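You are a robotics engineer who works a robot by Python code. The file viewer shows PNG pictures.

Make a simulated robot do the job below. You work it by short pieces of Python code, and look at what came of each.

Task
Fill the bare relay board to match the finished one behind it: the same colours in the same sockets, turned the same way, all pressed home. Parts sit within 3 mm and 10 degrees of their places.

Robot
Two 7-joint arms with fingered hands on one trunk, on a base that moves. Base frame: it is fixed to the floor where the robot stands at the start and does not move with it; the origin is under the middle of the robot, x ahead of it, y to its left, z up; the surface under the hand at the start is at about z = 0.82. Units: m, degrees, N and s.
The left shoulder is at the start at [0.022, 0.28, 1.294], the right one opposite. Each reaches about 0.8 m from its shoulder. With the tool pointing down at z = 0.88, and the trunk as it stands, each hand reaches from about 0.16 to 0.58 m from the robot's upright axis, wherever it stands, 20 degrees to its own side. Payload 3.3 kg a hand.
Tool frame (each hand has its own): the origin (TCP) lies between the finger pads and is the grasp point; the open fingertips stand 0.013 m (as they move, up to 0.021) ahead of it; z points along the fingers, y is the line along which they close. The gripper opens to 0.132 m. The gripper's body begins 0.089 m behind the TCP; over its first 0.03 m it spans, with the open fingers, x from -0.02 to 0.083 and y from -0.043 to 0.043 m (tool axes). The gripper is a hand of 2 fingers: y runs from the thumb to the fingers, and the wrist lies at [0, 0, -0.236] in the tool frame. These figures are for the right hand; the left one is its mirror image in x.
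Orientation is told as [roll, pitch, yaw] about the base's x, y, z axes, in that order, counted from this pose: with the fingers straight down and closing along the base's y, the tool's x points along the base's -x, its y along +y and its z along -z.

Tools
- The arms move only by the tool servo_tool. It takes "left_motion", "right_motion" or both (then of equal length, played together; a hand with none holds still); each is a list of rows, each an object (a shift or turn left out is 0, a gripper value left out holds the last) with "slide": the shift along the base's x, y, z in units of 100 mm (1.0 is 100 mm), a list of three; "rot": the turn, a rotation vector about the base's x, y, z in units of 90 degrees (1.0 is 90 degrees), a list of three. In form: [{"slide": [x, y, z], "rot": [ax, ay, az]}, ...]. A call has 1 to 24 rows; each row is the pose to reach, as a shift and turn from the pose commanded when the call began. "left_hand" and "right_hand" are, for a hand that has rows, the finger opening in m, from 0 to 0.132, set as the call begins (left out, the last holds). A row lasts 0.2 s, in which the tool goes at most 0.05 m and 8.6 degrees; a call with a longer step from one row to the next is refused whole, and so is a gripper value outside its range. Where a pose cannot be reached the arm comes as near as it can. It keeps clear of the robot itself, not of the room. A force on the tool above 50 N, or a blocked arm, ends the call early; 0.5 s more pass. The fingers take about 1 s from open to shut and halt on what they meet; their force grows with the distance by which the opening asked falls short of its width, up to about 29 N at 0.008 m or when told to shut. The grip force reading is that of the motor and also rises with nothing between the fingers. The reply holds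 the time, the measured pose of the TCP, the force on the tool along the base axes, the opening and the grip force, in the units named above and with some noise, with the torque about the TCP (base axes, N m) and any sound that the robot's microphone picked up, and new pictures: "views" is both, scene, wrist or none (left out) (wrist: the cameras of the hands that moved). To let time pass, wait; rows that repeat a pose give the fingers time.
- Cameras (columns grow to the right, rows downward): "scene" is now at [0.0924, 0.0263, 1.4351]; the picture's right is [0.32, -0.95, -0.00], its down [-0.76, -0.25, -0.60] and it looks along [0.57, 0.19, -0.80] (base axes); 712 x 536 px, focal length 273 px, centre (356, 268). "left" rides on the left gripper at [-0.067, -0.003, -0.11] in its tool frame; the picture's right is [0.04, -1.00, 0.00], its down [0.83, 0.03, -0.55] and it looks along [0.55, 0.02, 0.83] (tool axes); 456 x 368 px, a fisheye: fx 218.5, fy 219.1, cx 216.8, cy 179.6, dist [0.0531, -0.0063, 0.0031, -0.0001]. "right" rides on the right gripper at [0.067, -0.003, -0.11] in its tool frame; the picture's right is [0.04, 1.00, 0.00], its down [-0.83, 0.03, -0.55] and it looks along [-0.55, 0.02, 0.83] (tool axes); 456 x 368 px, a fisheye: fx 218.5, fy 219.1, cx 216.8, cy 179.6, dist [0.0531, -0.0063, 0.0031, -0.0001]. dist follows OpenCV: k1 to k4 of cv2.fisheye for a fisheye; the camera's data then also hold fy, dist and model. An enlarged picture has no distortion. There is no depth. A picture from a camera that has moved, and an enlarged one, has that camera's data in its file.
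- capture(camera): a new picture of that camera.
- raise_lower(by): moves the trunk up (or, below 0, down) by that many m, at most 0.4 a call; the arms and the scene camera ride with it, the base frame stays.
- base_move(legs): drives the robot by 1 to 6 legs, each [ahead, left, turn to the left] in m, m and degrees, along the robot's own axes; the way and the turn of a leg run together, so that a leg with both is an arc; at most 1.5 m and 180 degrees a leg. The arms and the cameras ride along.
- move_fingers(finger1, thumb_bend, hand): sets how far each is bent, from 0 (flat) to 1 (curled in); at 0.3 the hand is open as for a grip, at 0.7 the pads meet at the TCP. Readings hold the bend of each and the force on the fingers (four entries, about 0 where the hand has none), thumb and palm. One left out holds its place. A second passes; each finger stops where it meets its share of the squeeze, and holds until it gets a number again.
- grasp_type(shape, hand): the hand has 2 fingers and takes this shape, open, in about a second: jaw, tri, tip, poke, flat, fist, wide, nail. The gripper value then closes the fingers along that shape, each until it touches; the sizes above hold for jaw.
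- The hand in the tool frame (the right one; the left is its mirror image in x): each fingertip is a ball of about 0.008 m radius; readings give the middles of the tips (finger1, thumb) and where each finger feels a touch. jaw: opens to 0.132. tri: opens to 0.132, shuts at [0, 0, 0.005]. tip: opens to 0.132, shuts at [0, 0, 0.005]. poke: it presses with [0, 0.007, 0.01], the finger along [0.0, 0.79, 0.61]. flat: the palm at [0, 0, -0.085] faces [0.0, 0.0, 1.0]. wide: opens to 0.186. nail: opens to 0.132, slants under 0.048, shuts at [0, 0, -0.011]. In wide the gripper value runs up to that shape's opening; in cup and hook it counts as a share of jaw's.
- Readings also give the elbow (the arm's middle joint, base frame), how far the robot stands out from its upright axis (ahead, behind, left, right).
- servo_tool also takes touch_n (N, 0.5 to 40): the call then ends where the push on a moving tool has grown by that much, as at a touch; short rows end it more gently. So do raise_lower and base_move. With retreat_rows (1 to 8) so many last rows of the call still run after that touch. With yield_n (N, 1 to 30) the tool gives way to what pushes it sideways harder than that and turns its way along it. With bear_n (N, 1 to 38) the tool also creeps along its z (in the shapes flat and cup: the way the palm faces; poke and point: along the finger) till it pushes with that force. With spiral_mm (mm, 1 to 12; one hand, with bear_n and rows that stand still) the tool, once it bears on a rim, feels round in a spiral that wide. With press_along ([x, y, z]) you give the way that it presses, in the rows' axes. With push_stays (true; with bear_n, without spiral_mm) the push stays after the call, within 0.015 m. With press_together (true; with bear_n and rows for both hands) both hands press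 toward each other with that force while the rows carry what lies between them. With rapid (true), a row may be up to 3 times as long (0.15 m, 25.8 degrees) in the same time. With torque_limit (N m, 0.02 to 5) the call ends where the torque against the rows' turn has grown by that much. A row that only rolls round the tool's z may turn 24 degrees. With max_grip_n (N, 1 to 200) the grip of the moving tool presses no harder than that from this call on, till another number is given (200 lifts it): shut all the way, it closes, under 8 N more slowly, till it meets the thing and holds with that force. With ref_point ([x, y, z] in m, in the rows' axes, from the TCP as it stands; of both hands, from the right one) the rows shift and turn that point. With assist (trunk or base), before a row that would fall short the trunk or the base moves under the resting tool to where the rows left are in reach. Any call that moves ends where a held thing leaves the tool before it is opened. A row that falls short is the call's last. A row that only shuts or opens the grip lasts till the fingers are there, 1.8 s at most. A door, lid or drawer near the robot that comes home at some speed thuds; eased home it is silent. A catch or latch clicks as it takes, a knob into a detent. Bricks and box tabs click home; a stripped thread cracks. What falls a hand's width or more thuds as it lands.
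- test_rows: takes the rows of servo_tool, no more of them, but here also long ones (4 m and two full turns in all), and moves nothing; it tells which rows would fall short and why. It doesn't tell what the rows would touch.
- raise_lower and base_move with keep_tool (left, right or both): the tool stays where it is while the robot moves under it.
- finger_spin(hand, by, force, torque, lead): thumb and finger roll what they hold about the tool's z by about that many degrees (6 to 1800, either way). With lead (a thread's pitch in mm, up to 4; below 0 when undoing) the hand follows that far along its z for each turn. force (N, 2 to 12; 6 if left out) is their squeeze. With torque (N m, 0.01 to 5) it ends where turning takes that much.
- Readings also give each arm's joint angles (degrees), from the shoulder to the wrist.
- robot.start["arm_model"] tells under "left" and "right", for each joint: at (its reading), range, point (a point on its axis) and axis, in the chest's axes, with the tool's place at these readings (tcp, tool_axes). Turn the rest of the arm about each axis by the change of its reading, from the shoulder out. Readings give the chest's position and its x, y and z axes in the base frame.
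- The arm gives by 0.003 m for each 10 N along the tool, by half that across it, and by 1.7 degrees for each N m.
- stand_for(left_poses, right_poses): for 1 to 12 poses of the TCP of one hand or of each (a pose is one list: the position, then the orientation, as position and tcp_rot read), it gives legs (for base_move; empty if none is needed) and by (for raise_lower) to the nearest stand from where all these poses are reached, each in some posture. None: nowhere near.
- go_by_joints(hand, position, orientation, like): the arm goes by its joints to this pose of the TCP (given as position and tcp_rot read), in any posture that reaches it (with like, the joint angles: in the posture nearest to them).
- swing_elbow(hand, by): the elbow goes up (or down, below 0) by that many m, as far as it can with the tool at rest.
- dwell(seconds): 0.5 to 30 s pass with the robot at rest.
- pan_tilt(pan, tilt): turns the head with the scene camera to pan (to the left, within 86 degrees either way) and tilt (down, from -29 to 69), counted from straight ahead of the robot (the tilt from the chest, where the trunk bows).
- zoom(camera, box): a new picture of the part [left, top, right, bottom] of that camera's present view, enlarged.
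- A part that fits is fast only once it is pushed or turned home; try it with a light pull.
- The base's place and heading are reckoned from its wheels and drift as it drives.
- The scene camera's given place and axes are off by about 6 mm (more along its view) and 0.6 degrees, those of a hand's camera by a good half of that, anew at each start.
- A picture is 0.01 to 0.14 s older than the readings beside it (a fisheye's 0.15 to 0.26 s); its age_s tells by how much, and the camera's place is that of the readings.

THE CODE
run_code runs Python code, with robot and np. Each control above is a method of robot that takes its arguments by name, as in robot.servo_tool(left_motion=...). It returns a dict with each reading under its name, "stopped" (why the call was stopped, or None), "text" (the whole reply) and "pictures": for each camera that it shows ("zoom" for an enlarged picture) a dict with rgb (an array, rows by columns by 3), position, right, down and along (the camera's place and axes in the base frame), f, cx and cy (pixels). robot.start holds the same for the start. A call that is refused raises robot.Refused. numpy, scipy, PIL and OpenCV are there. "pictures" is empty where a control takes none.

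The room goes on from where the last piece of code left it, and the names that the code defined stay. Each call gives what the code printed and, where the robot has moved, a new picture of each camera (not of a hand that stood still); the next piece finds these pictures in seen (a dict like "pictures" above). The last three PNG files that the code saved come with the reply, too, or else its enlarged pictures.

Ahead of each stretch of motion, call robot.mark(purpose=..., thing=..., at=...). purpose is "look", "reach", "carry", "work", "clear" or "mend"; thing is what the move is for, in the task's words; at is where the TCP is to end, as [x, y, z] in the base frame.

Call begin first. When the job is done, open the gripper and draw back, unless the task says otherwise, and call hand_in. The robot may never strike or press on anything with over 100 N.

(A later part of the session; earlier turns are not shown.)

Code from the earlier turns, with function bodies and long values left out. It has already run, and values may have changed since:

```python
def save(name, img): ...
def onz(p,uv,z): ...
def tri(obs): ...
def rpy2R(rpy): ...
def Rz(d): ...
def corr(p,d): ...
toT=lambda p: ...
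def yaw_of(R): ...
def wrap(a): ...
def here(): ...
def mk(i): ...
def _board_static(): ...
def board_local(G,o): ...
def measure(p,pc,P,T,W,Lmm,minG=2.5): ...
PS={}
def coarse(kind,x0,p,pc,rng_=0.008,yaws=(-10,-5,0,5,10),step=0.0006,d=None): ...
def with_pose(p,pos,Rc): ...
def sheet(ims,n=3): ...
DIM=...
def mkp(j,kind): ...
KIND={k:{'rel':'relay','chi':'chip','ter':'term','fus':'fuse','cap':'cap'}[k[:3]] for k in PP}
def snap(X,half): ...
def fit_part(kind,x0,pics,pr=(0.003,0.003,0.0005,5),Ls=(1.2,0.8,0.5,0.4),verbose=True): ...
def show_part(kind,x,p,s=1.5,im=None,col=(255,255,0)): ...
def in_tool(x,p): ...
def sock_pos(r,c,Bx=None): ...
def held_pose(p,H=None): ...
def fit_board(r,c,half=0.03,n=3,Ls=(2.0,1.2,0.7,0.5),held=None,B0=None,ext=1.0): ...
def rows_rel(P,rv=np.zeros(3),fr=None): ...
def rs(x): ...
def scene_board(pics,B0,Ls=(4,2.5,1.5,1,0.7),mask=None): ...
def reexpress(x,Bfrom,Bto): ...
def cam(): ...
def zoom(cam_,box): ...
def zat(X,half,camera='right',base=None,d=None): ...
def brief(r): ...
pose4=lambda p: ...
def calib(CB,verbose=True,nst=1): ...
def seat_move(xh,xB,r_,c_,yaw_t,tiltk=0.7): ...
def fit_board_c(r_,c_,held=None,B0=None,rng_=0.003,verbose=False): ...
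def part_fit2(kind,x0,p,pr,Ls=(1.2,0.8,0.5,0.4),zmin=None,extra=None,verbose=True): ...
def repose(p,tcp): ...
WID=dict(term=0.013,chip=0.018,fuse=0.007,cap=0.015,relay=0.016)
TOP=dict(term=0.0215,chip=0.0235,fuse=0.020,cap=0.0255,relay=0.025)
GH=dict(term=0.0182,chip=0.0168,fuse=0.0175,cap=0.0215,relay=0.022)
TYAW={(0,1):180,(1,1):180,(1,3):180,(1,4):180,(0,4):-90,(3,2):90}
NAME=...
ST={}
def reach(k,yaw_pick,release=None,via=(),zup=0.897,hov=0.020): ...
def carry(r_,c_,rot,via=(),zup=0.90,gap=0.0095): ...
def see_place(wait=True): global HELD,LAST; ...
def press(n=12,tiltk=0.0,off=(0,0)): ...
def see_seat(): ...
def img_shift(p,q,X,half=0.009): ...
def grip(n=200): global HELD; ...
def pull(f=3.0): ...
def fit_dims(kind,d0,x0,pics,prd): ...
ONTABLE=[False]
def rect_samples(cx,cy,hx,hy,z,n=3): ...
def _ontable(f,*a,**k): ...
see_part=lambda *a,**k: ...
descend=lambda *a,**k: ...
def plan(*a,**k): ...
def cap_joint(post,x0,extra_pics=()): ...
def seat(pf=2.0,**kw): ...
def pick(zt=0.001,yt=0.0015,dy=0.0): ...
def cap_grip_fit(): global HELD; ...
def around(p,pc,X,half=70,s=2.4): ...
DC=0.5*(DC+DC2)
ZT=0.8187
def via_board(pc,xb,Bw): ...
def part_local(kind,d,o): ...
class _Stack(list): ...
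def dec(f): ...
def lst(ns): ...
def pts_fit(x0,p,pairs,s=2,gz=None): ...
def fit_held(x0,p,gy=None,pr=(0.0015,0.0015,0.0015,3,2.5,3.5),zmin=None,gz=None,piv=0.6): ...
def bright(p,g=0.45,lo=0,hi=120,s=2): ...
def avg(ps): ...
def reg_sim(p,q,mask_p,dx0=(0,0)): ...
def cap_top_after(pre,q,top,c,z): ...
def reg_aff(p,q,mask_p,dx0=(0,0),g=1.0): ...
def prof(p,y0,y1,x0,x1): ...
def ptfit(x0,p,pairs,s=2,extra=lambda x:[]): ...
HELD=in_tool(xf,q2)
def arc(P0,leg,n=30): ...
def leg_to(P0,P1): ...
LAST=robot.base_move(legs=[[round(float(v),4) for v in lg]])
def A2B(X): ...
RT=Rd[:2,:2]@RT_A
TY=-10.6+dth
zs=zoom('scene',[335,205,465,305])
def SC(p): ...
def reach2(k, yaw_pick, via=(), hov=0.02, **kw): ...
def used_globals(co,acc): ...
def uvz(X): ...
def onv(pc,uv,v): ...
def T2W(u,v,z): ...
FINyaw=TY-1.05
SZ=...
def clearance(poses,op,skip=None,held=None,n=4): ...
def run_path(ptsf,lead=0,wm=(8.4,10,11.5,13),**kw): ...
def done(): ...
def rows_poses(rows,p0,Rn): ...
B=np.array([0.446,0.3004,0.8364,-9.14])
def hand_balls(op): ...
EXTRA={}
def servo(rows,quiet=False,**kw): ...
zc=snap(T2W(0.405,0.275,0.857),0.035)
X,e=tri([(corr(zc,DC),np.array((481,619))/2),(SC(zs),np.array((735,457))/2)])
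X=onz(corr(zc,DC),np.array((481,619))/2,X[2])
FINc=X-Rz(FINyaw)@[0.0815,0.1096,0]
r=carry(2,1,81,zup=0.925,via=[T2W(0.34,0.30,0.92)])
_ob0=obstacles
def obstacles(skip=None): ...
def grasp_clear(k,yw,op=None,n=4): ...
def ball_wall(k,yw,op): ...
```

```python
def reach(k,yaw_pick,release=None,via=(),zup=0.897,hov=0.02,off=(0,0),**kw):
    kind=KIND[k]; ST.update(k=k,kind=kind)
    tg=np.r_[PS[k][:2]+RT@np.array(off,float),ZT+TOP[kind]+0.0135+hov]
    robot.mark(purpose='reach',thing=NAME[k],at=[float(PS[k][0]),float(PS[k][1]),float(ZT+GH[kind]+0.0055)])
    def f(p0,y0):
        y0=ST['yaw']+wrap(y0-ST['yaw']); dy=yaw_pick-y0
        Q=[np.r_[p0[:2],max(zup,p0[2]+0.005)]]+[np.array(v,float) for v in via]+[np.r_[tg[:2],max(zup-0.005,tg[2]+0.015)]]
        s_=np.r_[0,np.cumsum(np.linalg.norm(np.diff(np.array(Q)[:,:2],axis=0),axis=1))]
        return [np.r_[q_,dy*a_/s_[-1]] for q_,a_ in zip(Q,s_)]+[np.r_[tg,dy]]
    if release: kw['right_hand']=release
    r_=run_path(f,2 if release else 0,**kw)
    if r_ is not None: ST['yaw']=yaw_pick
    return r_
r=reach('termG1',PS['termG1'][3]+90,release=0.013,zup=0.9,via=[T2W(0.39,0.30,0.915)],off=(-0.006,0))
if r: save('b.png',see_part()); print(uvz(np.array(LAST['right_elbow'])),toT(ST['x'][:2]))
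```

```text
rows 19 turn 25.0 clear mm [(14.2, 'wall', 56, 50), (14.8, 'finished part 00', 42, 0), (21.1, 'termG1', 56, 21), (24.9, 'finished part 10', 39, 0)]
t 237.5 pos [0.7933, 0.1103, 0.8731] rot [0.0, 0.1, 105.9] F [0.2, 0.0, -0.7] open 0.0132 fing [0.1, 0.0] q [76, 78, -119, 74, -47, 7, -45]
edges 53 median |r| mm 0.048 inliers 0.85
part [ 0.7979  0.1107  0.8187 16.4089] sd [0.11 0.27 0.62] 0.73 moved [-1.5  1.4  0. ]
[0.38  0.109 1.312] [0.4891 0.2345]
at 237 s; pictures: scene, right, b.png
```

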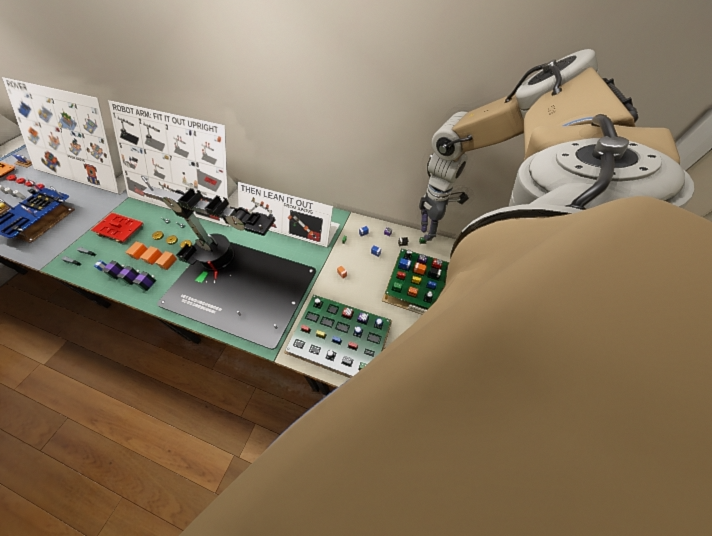

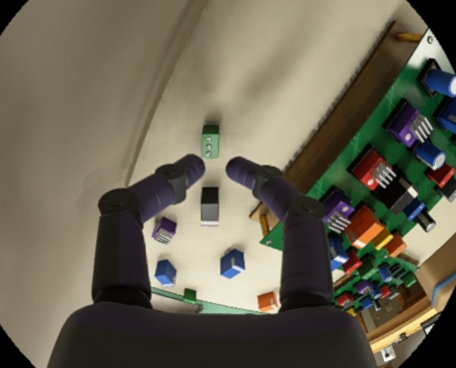

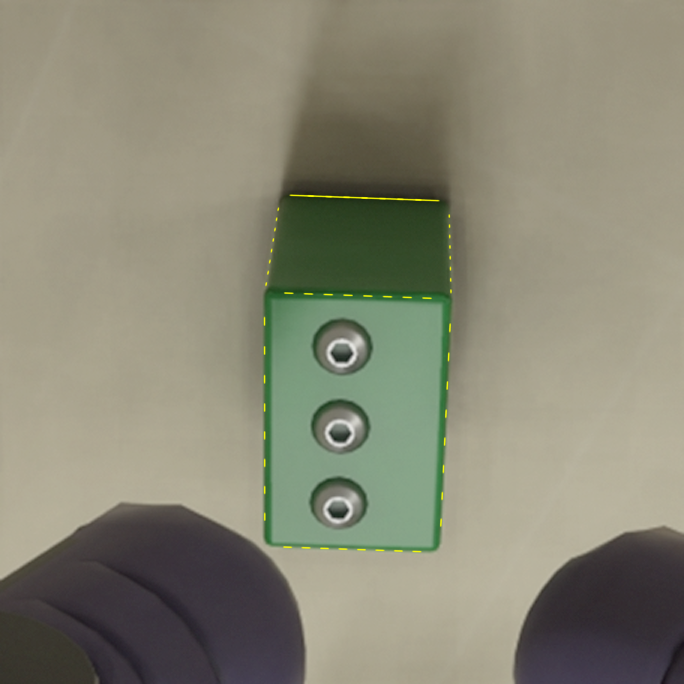

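```python
ok=pick(yt=0.002)
```

```text
t 238.7 pos [0.7974, 0.1101, 0.841] rot [0.0, 0.2, 106.5] F [0.8, -1.2, -0.8] open 0.0224 fing [0.0, 0.0] q [69, 72, -119, 67, -40, 11, -44]
edges 56 median |r| mm 0.042 inliers 0.86
tips in part mm [-0.86  0.9  18.79] yaw off -0.05 table 0.8175
t 239.8 pos [0.7978, 0.11, 0.8411] rot [0.0, 0.2, 106.5] F [-0.5, -0.6, 0.1] open 0.0102 fing [22.6, 22.6] q [69, 72, -119, 67, -40, 11, -44]
edges 42 median |r| mm 0.117 inliers 0.69
held [ 0.7986  0.1087  0.8183 16.4247 -0.2561 -0.8939] sd [0.26 0.26 0.43] [0.5 0.5 1. ] tips in part [ 0.15  1.05 18.83]
pick ok True
at 240 s; pictures: scene, right, a.png
```

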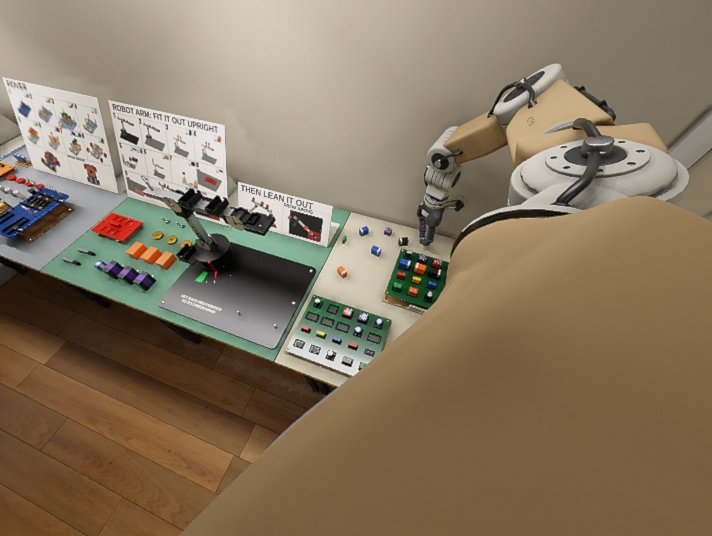

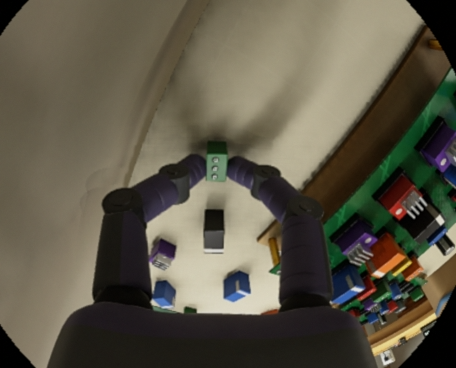

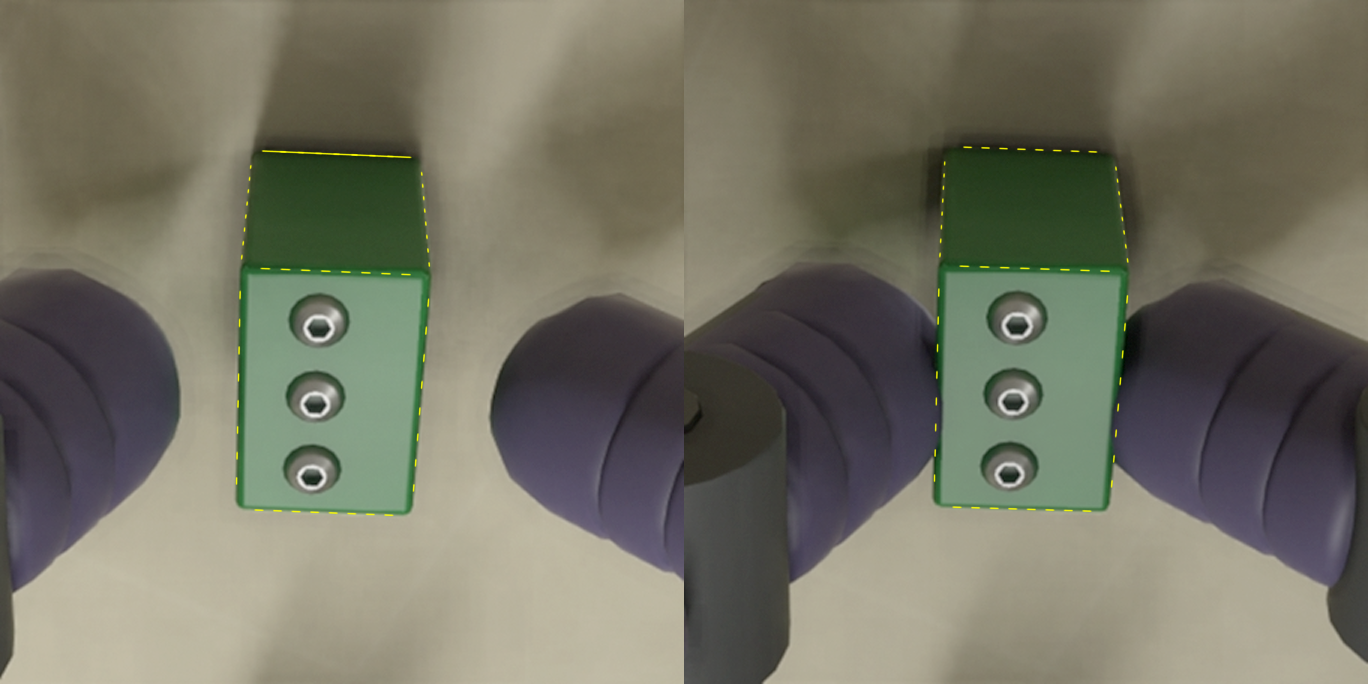

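```python
HELD=(HELD[0]+np.array([0,0,-0.0013]),HELD[1]); ST['g2']=ST['g2']-np.array([0,0,0.0013])
r=carry(3,0,-25,zup=0.91,via=[T2W(0.41,0.315,0.912)])
if r: save('b.png',see_place())
```

```text
rows 21 turn -25.6 clear mm [(9.3, 'wall', 0, 51), (13.3, 'seated 20', 62, 23), (27.7, 'seated 21', 47, 55), (28.2, 'finished part 00', 21, 0)]
t 244.7 pos [0.4006, 0.3952, 0.8689] rot [0.1, -0.2, 81.0] F [0.0, -0.3, 0.6] open 0.0103 fing [26.8, 26.7] q [76, 12, -113, 97, -65, -17, 63]
edges 45 median |r| mm 0.085 inliers 1.00
held [ 0.402   0.3945  0.8473 -9.0926  0.271  -1.8008] sd [0.18 0.23 0.39] [0.5 0.5 1. ] tips in part [ 0.3   0.84 17.07]
edges 104 median |r| mm 0.076 inliers 0.88
board [ 0.4464  0.3006  0.8368 -9.2601 -0.0485  0.0761] sd [0.12 0.11 0.22] | in socket mm [-1.87  1.45 10.47] turn 0.17
at 245 s; pictures: scene, right, b.png
```

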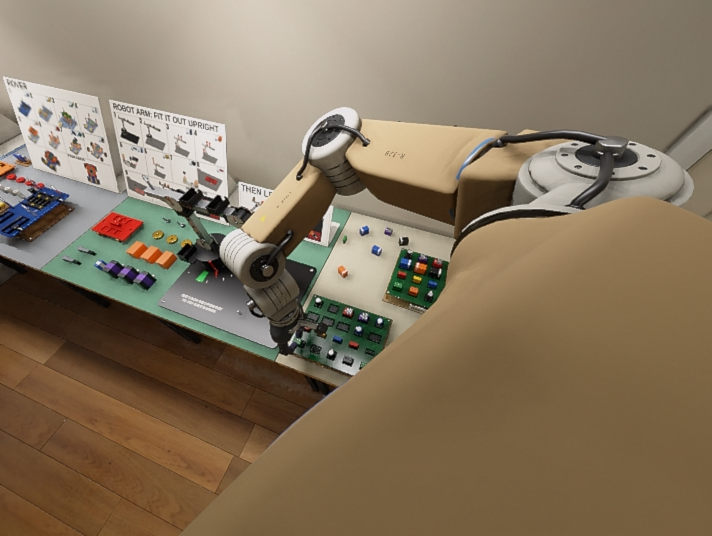

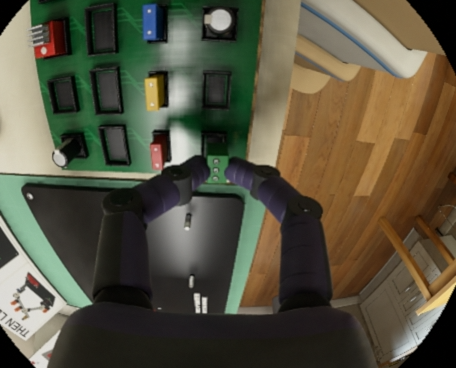

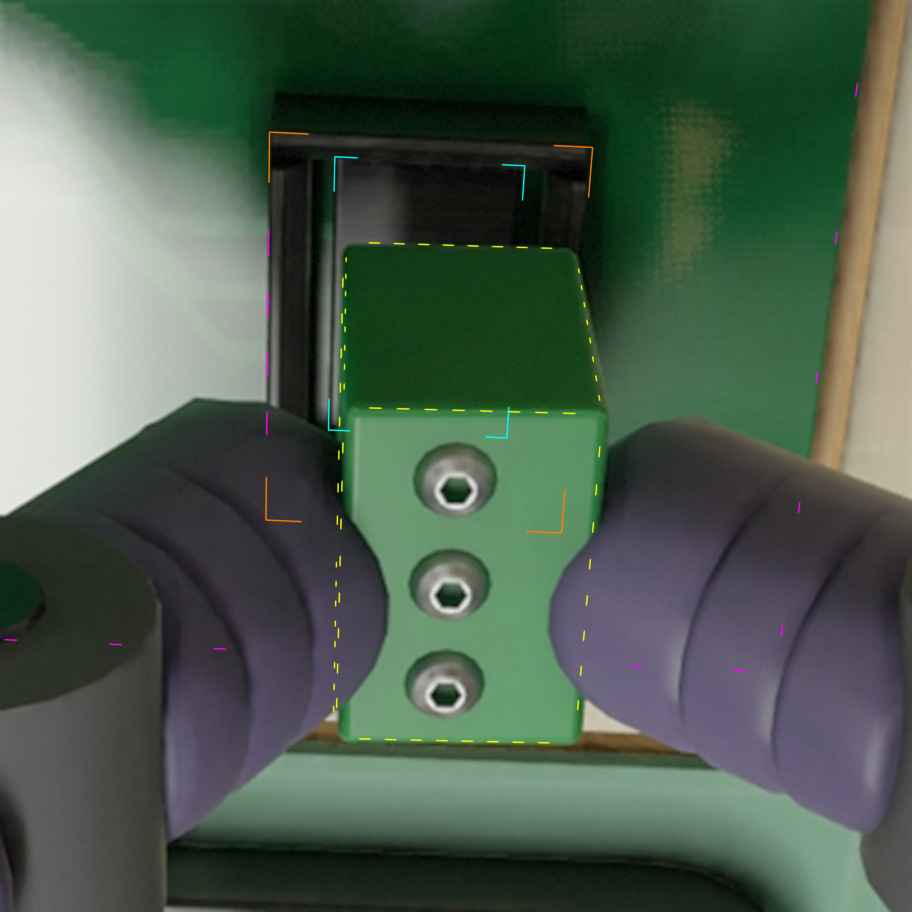

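```python
seat(n=12,pf=1.2,tiltk=0)
```

```text
move mm [  1.62  -1.74 -10.47] turn [-0.    0.   -0.17]
t 248.2 pos [0.4047, 0.3939, 0.8559] rot [0.1, -0.3, 80.4] F [0.8, 0.6, 1.1] open 0.0108 fing [28.6, 29.3] q [74, 12, -113, 95, -64, -18, 62]
   > heard: snap
   > stopped in row 11 (right hand): the force on the tool changed by as much as was asked; the commanded pose now lies on the row's line, as far along as the tool got
t 248.8 pos [0.4047, 0.3938, 0.8559] rot [0.0, -0.3, 80.4] F [1.8, 3.4, 1.2] open 0.0108 fing [28.4, 29.2] q [74, 12, -113, 95, -64, -18, 62]
edges 115 median |r| mm 0.064 inliers 0.90
by the grip, in socket mm [ 0.32  0.61 -1.85] tips [[-0.0001, 0.0107, 0.0046], [-0.0001, -0.0114, 0.0035]]
seated True rim False
at 249 s; pictures: scene, right, c.png
```

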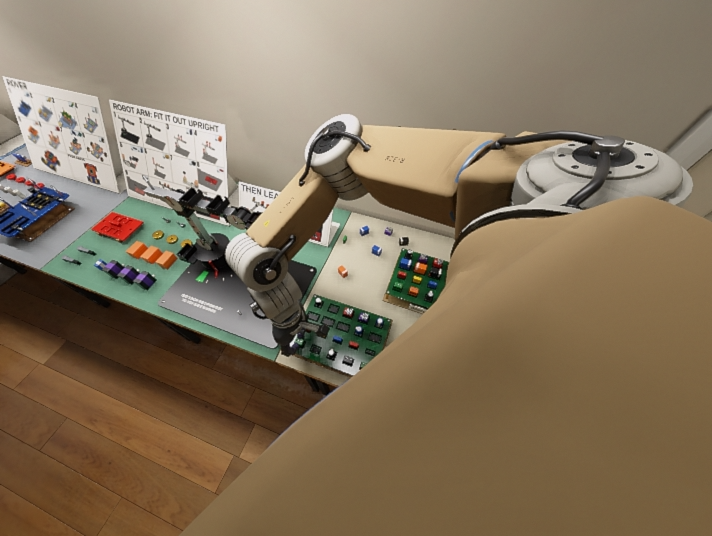

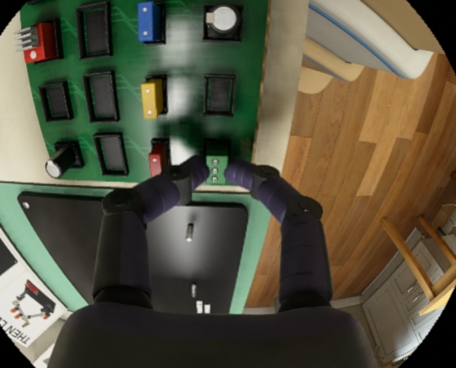

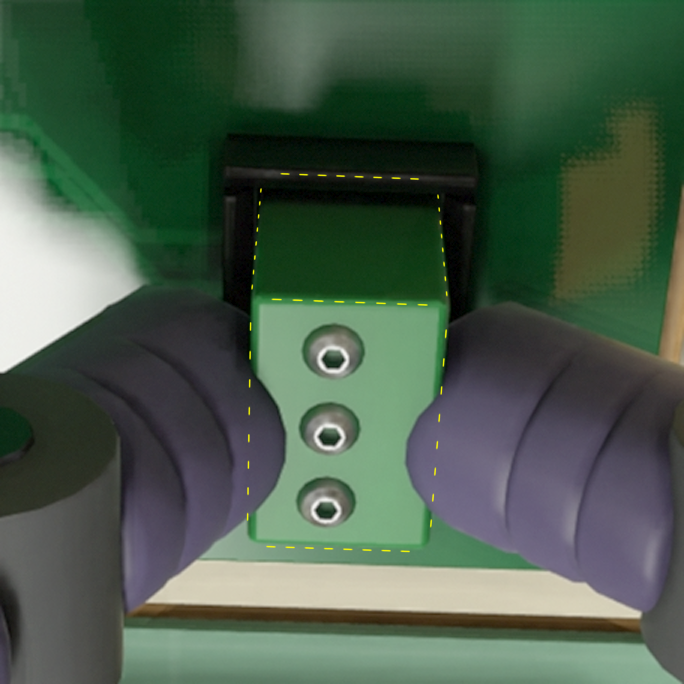

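```python
WID['chip']=0.016
r=reach('chipP1',PS['chipP1'][3]+90,release=0.019,zup=0.897,off=(-0.007,0),hov=0.018)
if r: save('b.png',see_part()); print(uvz(np.array(LAST['right_elbow'])),toT(ST['x'][:2]))
```

```text
rows 19 turn -9.0 clear mm [(2.4, 'seated 20', 0, 24), (13.3, 'wall', 56, 34), (19.0, 'chipP1', 56, 21), (23.7, 'seated 00', 22, 21)]
not moved
at 249 s; pictures: none, as the robot has not moved
```

```python
r=reach('chipP1',PS['chipP1'][3]+90,release=0.017,zup=0.897,off=(-0.007,0),hov=0.018)
if r: save('b.png',see_part()); print(uvz(np.array(LAST['right_elbow'])),toT(ST['x'][:2]))
```

```text
rows 19 turn -9.0 clear mm [(3.2, 'seated 20', 0, 24), (13.6, 'wall', 56, 34), (19.0, 'chipP1', 56, 21), (23.8, 'seated 00', 22, 21)]
t 253.3 pos [0.8112, 0.2228, 0.8735] rot [0.1, 0.1, 72.0] F [0.1, 0.0, -0.1] open 0.0185 fing [0.0, 0.1] q [78, 57, -120, 56, -51, 15, -5]
edges 54 median |r| mm 0.092 inliers 0.78
part [  0.8149   0.2213   0.818  -18.6379] sd [0.12 0.26 0.65] 0.71 moved [-1.7 -2.4 -0.7]
[0.366 0.212 1.29 ] [0.4876 0.3464]
at 253 s; pictures: scene, right, b.png
```

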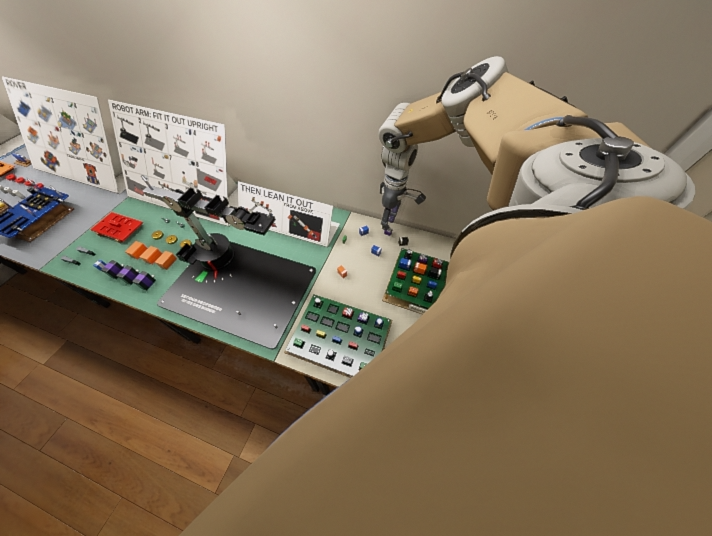

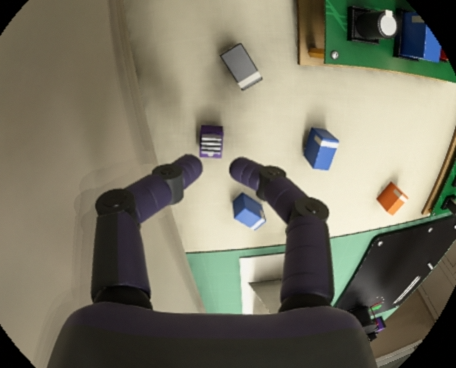

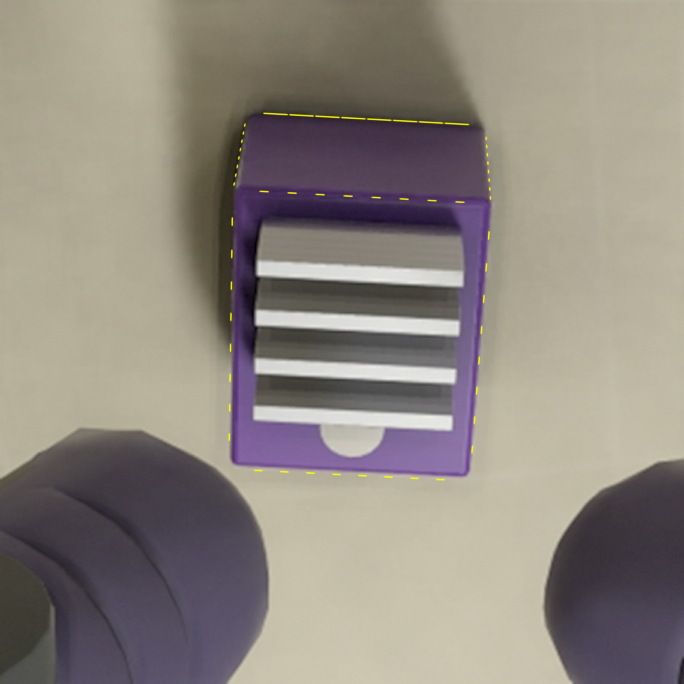

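```python
EXTRA['touch_n']=5
ok=pick(yt=0.002)
```

```text
t 255.2 pos [0.815, 0.2222, 0.8392] rot [0.0, 0.0, 71.0] F [-0.5, -0.5, 0.8] open 0.0262 fing [0.0, 0.0] q [71, 52, -120, 47, -46, 19, -4]
edges 56 median |r| mm 0.047 inliers 0.91
tips in part mm [-0.57 -0.45 16.58] yaw off 0.52 table 0.8176
t 256.5 pos [0.815, 0.2223, 0.8394] rot [0.0, 0.0, 71.0] F [0.9, -0.2, -0.1] open 0.0159 fing [25.7, 25.7] q [71, 52, -120, 47, -46, 19, -4]
edges 41 median |r| mm 0.066 inliers 0.90
held [  0.8153   0.2228   0.8208 -18.9583   0.1085  -0.9259] sd [0.24 0.24 0.4 ] [0.5 0.6 1.2] tips in part [ 0.09 -0.49 14.33]
pick ok True
at 257 s; pictures: scene, right, a.png
```

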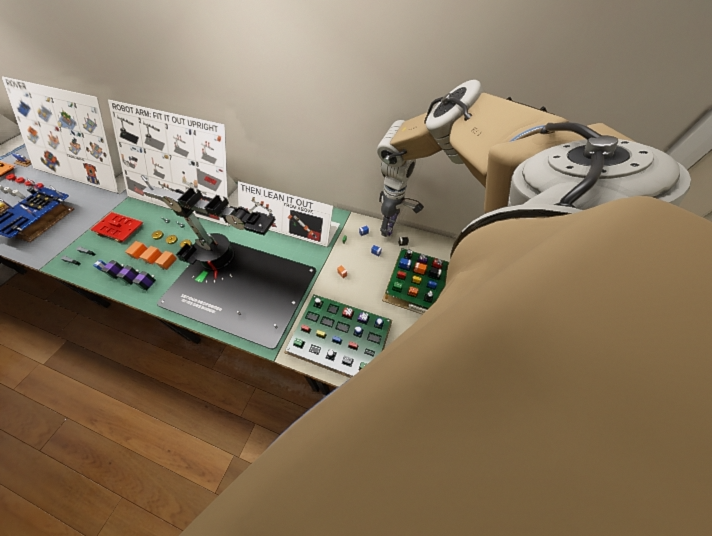

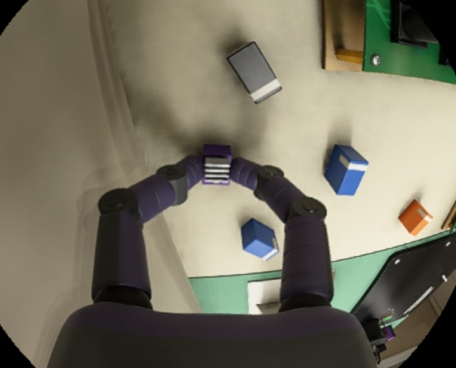

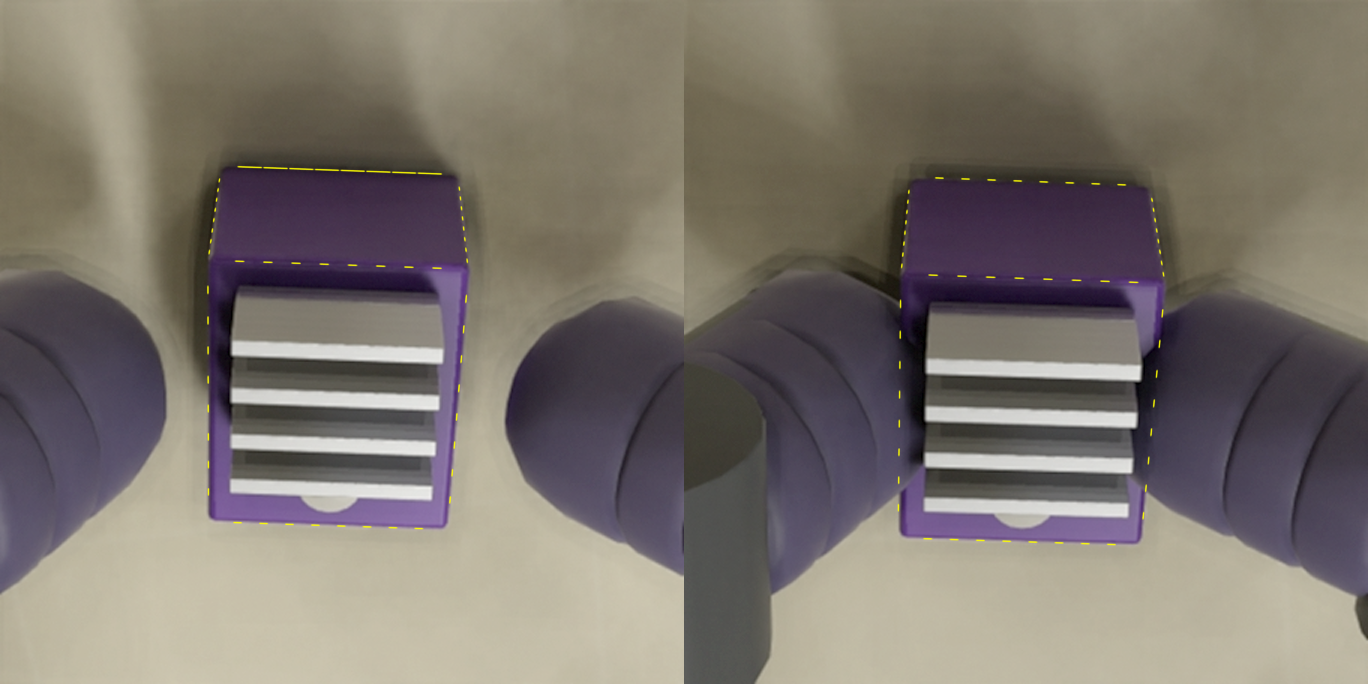

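```python
def carry(r_,c_,rot,via=(),zup=0.9,gap=0.0095,off0=(0,0),zend=0.905,**kw):
    ST.update(rc=(r_,c_),ty=TYAW.get((r_,c_),0)); p_=cam(); xp=held_pose(p_); t_,R_=here()
    dy=B[3]+ST['ty']-xp[3]; per=180 if ST['kind']=='fuse' else 360
    dy=rot+(dy-rot+per/2)%per-per/2
    if ST['kind']=='fuse': ST['ty']=round(wrap(xp[3]+dy-B[3])/180)*180
    Re=rpy2R([0,0,yaw_of(R_)+dy]); tg=sock_pos(r_,c_)+[0,0,gap]-Re@HELD[0]
    robot.mark(purpose='carry',thing=NAME[ST['k']],at=[float(v) for v in tg-[0,0,gap]])
    def f(p0,y0):
        Q=[np.r_[p0[:2]+RT@np.array(off0,float),zup-0.005]]+[np.array(v,float) for v in via]+[np.r_[tg[:2],zend]]
        s_=np.r_[0,np.cumsum(np.linalg.norm(np.diff(np.array(Q)[:,:2],axis=0),axis=1))]
        return [np.r_[q_,dy*a_/s_[-1]] for q_,a_ in zip(Q,s_)]+[np.r_[tg,dy]]
    o_=run_path(f,**kw)
    if o_ is not None: ST['yaw']+=dy
    return o_
r=carry(0,1,189.5,zup=0.89,off0=(-0.012,0),zend=0.895)
if r: save('b.png',see_place())
```

```text
rows 23 turn 189.8 clear mm [(8.6, 'wall', 0, 34), (18.8, 'seated 02', 61, 57), (22.0, 'seated 00', 62, 58), (23.5, 'relB2', 19, 57)]
t 262.1 pos [0.5091, 0.3323, 0.8649] rot [-0.1, -0.2, -99.2] F [-0.2, 0.3, 0.6] open 0.0159 fing [25.9, 25.8] q [82, 33, -124, 106, -54, -17, -129]
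edges 42 median |r| mm 0.032 inliers 1.00
held [  0.509    0.3317   0.8462 170.7823   0.1405  -1.242 ] sd [0.21 0.22 0.36] [0.5 0.5 1. ] tips in part [ 0.33 -0.5  14.04]
edges 101 median |r| mm 0.081 inliers 0.80
board [ 0.4467  0.2998  0.8363 -9.0384  0.0094 -0.0758] sd [0.08 0.14 0.17] | in socket mm [-0.45 -0.72  9.85] turn -0.18
at 263 s; pictures: scene, right, b.png
```

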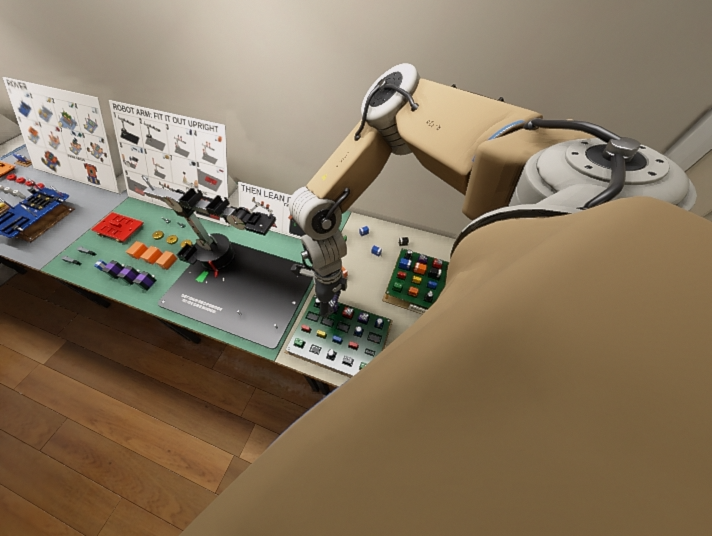

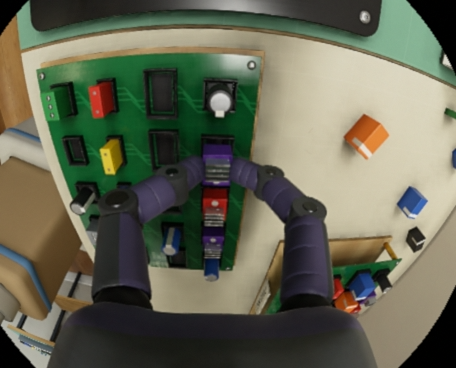

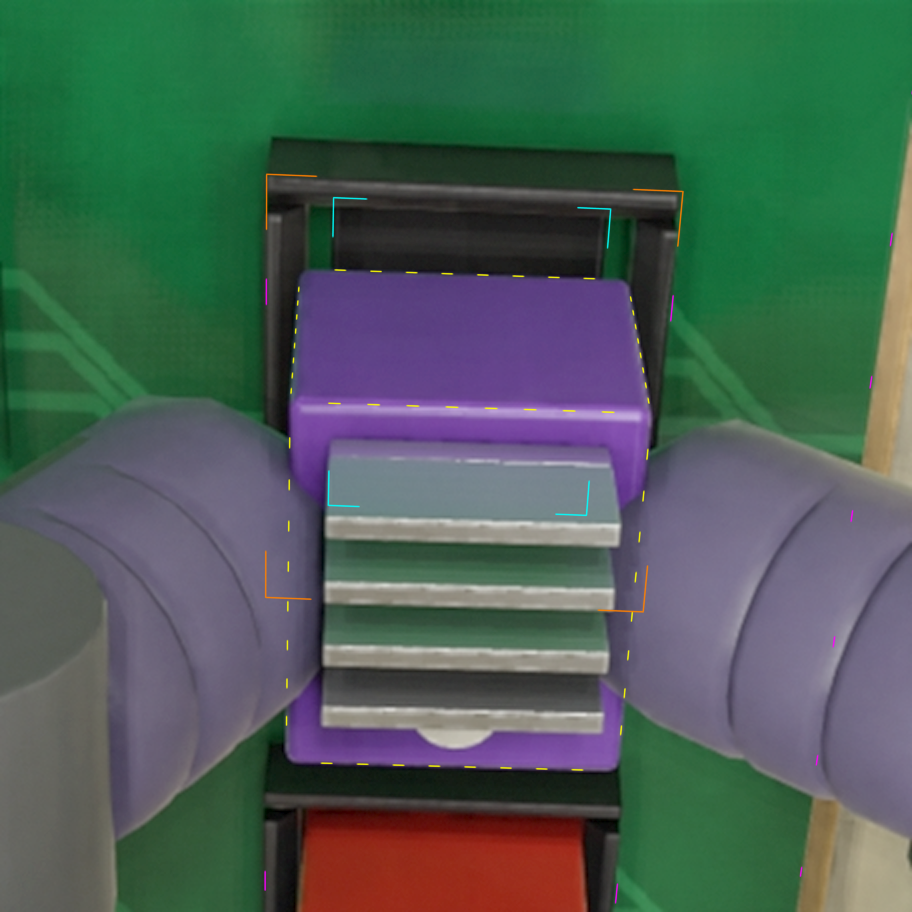

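```python
seat(n=12,pf=1.2,tiltk=0)
```

```text
move mm [ 0.56  0.64 -9.85] turn [-0.   -0.    0.18]
t 265.4 pos [0.5101, 0.3341, 0.8549] rot [0.0, -0.3, -98.7] F [-0.9, 0.0, 3.5] open 0.0162 fing [27.3, 28.7] q [80, 32, -124, 104, -52, -17, -131]
   > heard: snap
   > stopped in row 11 (right hand): the force on the tool changed by as much as was asked; the commanded pose now lies on the row's line, as far along as the tool got
t 266.0 pos [0.51, 0.334, 0.8552] rot [0.1, -0.2, -98.8] F [-0.6, 0.9, -1.0] open 0.0162 fing [27.2, 27.5] q [80, 32, -124, 104, -52, -17, -131]
edges 94 median |r| mm 0.056 inliers 0.84
by the grip, in socket mm [-0.21 -0.27 -0.47] tips [[0.0008, 0.014, 0.0038], [0.0006, -0.0132, 0.0029]]
seated True rim False
at 266 s; pictures: scene, right, c.png
```

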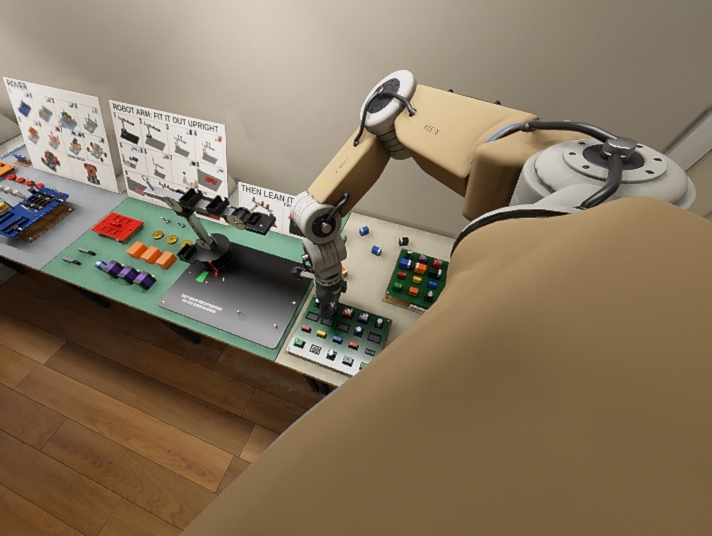

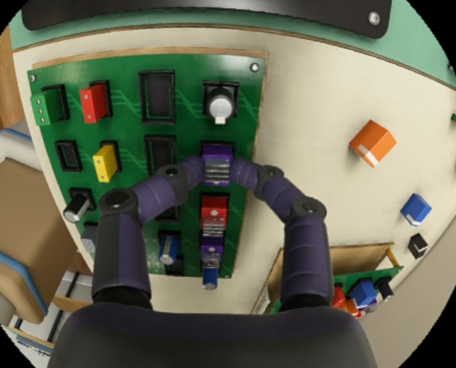

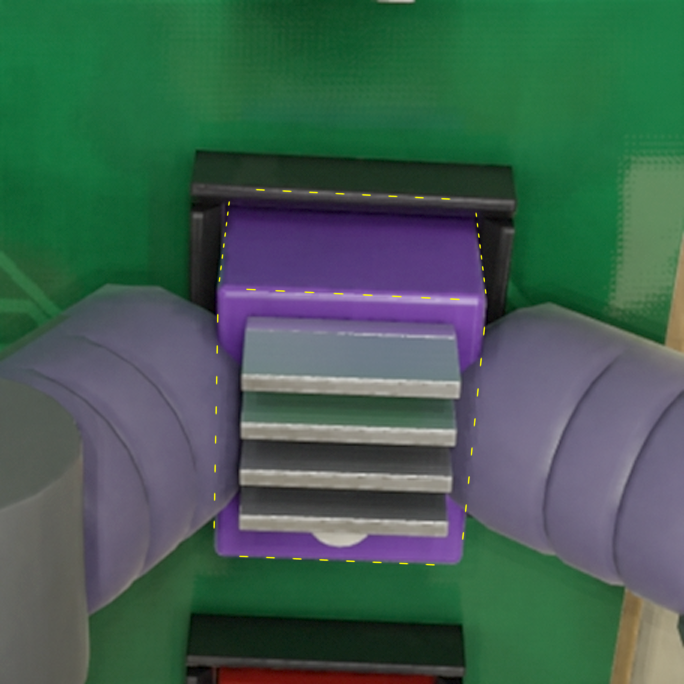

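```python
GH['relay']=0.024; TOP['relay']=0.0258
for rc in [(1,0),(1,1),(1,2),(1,4)]:
    for yw in (80.9,260.9):
        print(rc,yw,[clearance([(sock_pos(*rc)+[0,0,gz+0.0045],rpy2R([0,0,yw]))],op,n=2) for gz,op in((0.020,0.020),)])
r=reach('relO',PS['relO'][3]+270,release=0.023,zup=0.893)
if r: save('b.png',see_part())
```

```text
(1, 0) 80.9 [[(-1.2, 'seated 00', 0, 24), (4.2, 'seated 20', 0, 2)]]
(1, 0) 260.9 [[(-2.6, 'seated 00', 0, 3), (5.4, 'seated 20', 0, 23)]]
(1, 1) 80.9 [[(-0.8, 'seated 01', 0, 23), (4.2, 'seated 21', 0, 2)]]
(1, 1) 260.9 [[(-2.0, 'seated 01', 0, 2), (5.4, 'seated 21', 0, 23)]]
(1, 2) 80.9 [[(-0.8, 'seated 02', 0, 23), (4.2, 'seated 22', 0, 2)]]
(1, 2) 260.9 [[(-2.0, 'seated 02', 0, 2), (5.4, 'seated 22', 0, 23)]]
(1, 4) 80.9 [[(-1.2, 'seated 04', 0, 24), (23.3, 'seated 03', 0, 24)]]
(1, 4) 260.9 [[(-2.6, 'seated 04', 0, 3), (23.1, 'seated 03', 0, 3)]]
rows 11 turn -32.9 clear mm [(23.2, 'relO', 32, 0), (25.2, 'seated 02', 0, 21), (27.0, 'seated 00', 0, 21), (33.3, 'seated 21', 0, 30)]
t 269.0 pos [0.6326, 0.3366, 0.8795] rot [0.2, 0.1, -131.7] F [-0.8, -0.1, -0.3] open 0.0215 fing [0.0, 0.0] q [84, 45, -121, 90, -54, -5, -122]
edges 68 median |r| mm 0.090 inliers 0.84
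part [  0.6322   0.3351   0.8179 -40.5819] sd [0.2  0.25 0.58] 0.53 moved [-0.4 -2.6 -0.8]
at 269 s; pictures: scene, right, b.png
```

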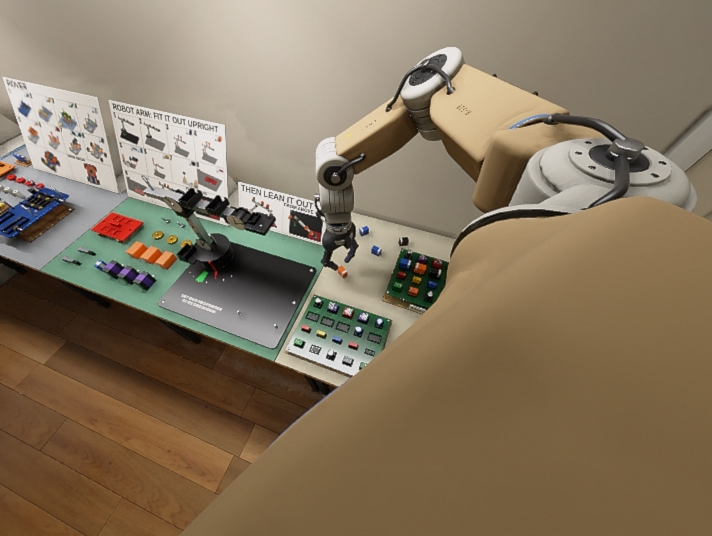

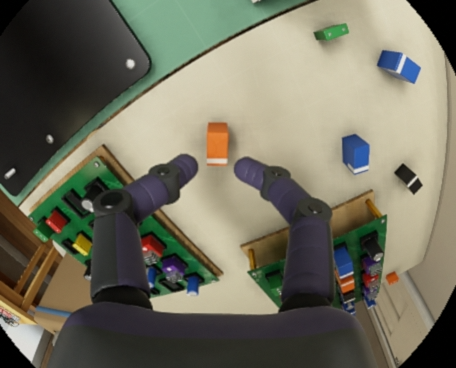

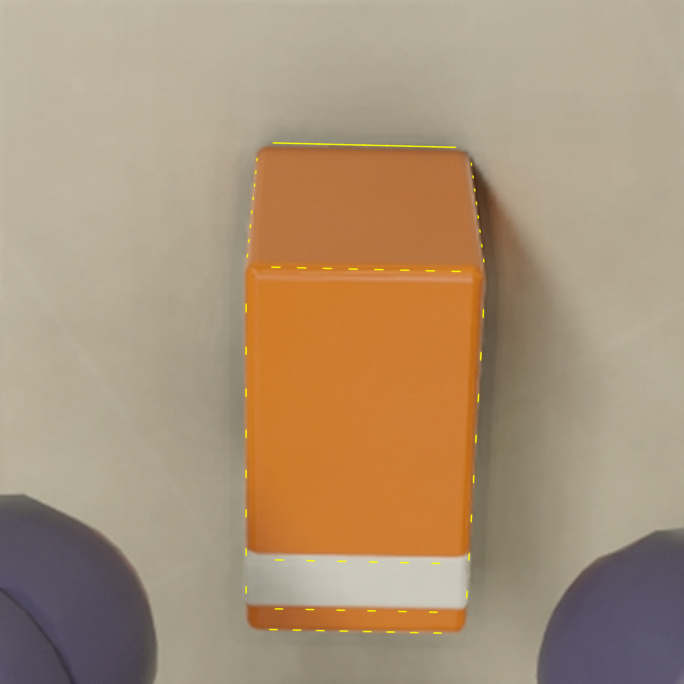

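```python
ONTABLE[0]='colour'
dd_,xs_=fit_dims('relay',[0.016,0.028,0.025,0.0076,0.012],[ST['x']],[ST['hov']],[0.00005,0.00005,0.001,0.001,0.001])
ONTABLE[0]=False
_old=list(DIM['relay']); DIM['relay']=dd_
save('b.png',see_part())
```

```text
edges 68 median |r| mm 0.024 inliers 1.00
[16.   28.   24.95  7.54 11.79] [0.05 0.05 0.38 0.25 0.25] [  0.632    0.3349   0.8178 -40.4358]
edges 68 median |r| mm 0.039 inliers 0.99
part [  0.6321   0.335    0.8182 -40.5564] sd [0.17 0.21 0.51] 0.5 moved [-0.5 -2.7 -0.5]
at 269 s; pictures: b.png
```

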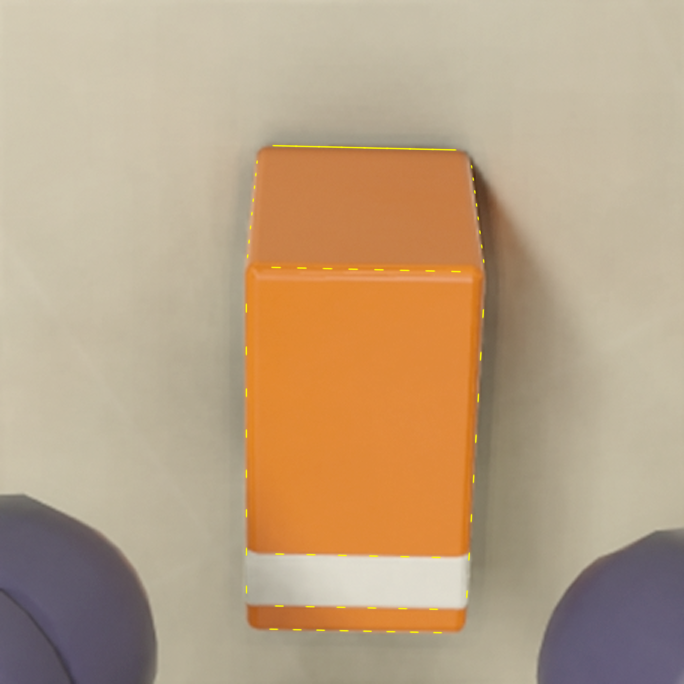

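```python
GH['relay']=0.024; SZ['relay']=(0.016,0.028,0.0252)
ok=pick(yt=0.002); print(LAST.get('right_touch'),LAST['right_fingertips'])
```

```text
t 270.1 pos [0.6334, 0.3349, 0.8459] rot [0.2, -0.2, -130.7] F [-1.0, 0.7, -0.9] open 0.0237 fing [0.1, 0.0] q [79, 42, -121, 84, -50, -4, -125]
edges 68 median |r| mm 0.049 inliers 0.99
tips in part mm [ 0.48  0.91 24.44] yaw off -0.02 table 0.8164
t 271.3 pos [0.6334, 0.335, 0.846] rot [0.2, -0.2, -130.7] F [-0.1, -0.1, 0.5] open 0.0119 fing [25.9, 25.9] q [79, 42, -121, 85, -50, -5, -125]
edges 55 median |r| mm 0.096 inliers 0.76
held [  0.6326   0.3341   0.8208 -40.572   -0.1397   0.9298] sd [0.26 0.29 0.36] [0.4 0.5 0.8] tips in part [-0.39  1.1  20.86]
pick ok True
[[0.0008, 0.0095, 0.0042], [-0.0003, -0.0071, 0.0035]] [[-0.0003, 0.0131, 0.0036], [-0.0007, -0.0122, 0.0043]]
at 271 s; pictures: scene, right, a.png
```

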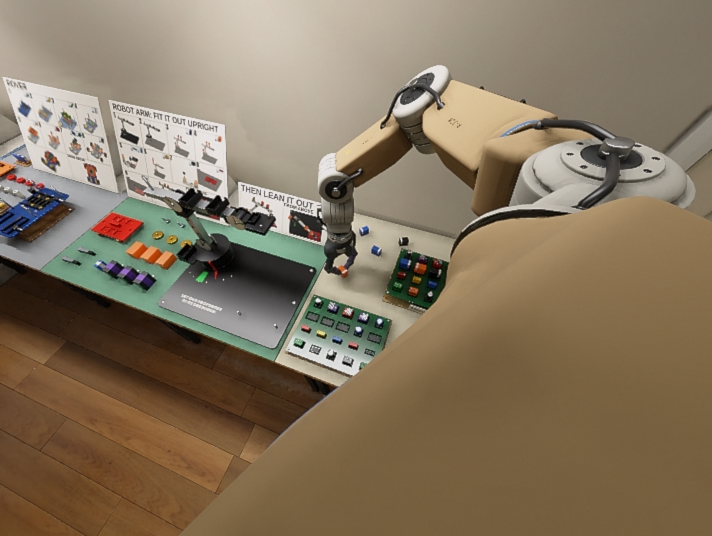

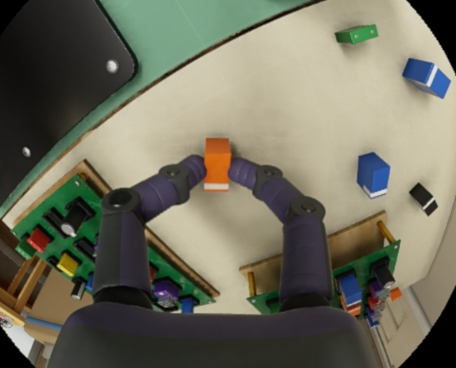

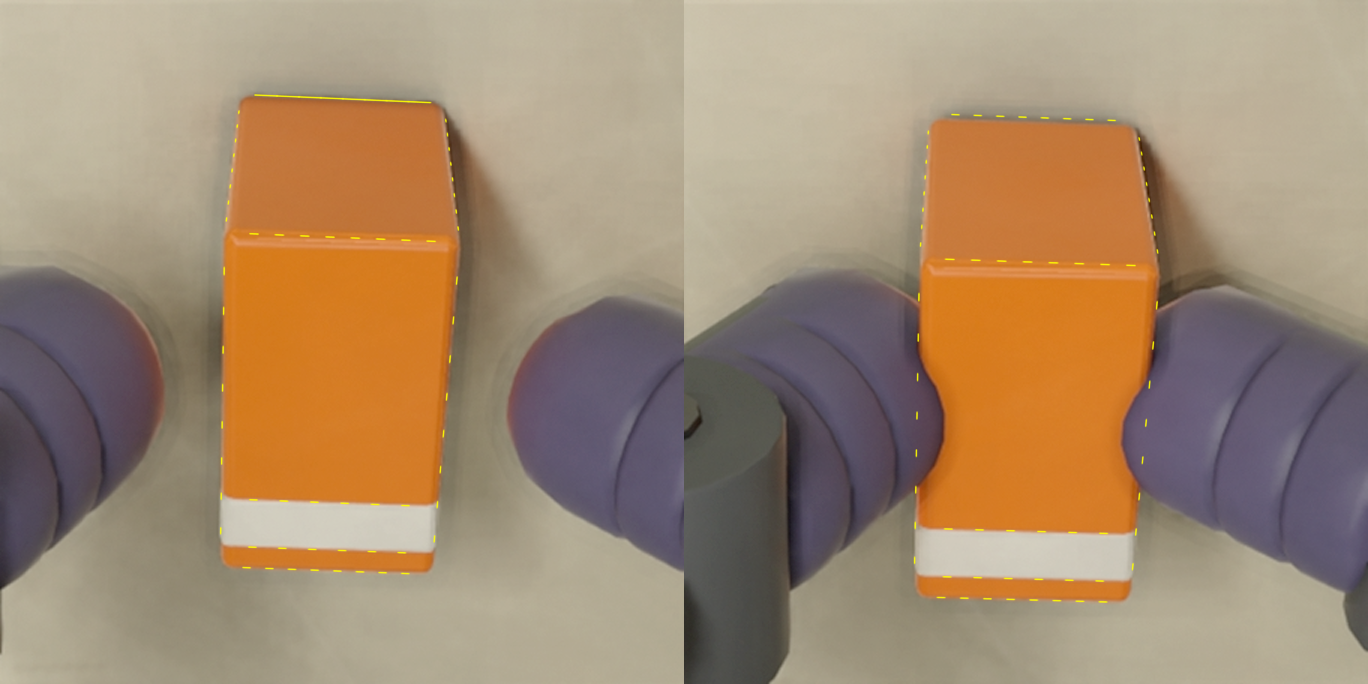

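```python
r=carry(1,1,-148.5,zup=0.903)
if r: save('b.png',see_place())
```

```text
rows 22 turn -148.6 clear mm [(8.2, 'seated 01', 65, 22), (13.9, 'seated 21', 65, 1), (19.3, 'seated 00', 40, 55), (25.8, 'seated 02', 65, 22)]
t 276.0 pos [0.4695, 0.3379, 0.8729] rot [-0.2, 0.3, 81.0] F [0.2, -1.0, 0.9] open 0.0124 fing [26.3, 26.3] q [74, 30, -111, 108, -66, -22, 56]
edges 58 median |r| mm 0.103 inliers 0.86
held [  0.4695   0.3387   0.8483 171.0614   0.2466   1.7851] sd [0.25 0.26 0.34] [0.4 0.5 0.8] tips in part [-0.59  1.16 20.3 ]
edges 80 median |r| mm 0.068 inliers 0.94
board [ 0.446   0.3002  0.8368 -9.1111 -0.1525 -0.0062] sd [0.1  0.07 0.18] | in socket mm [-1.89 -0.25 11.56] turn 0.17
at 277 s; pictures: scene, right, b.png
```

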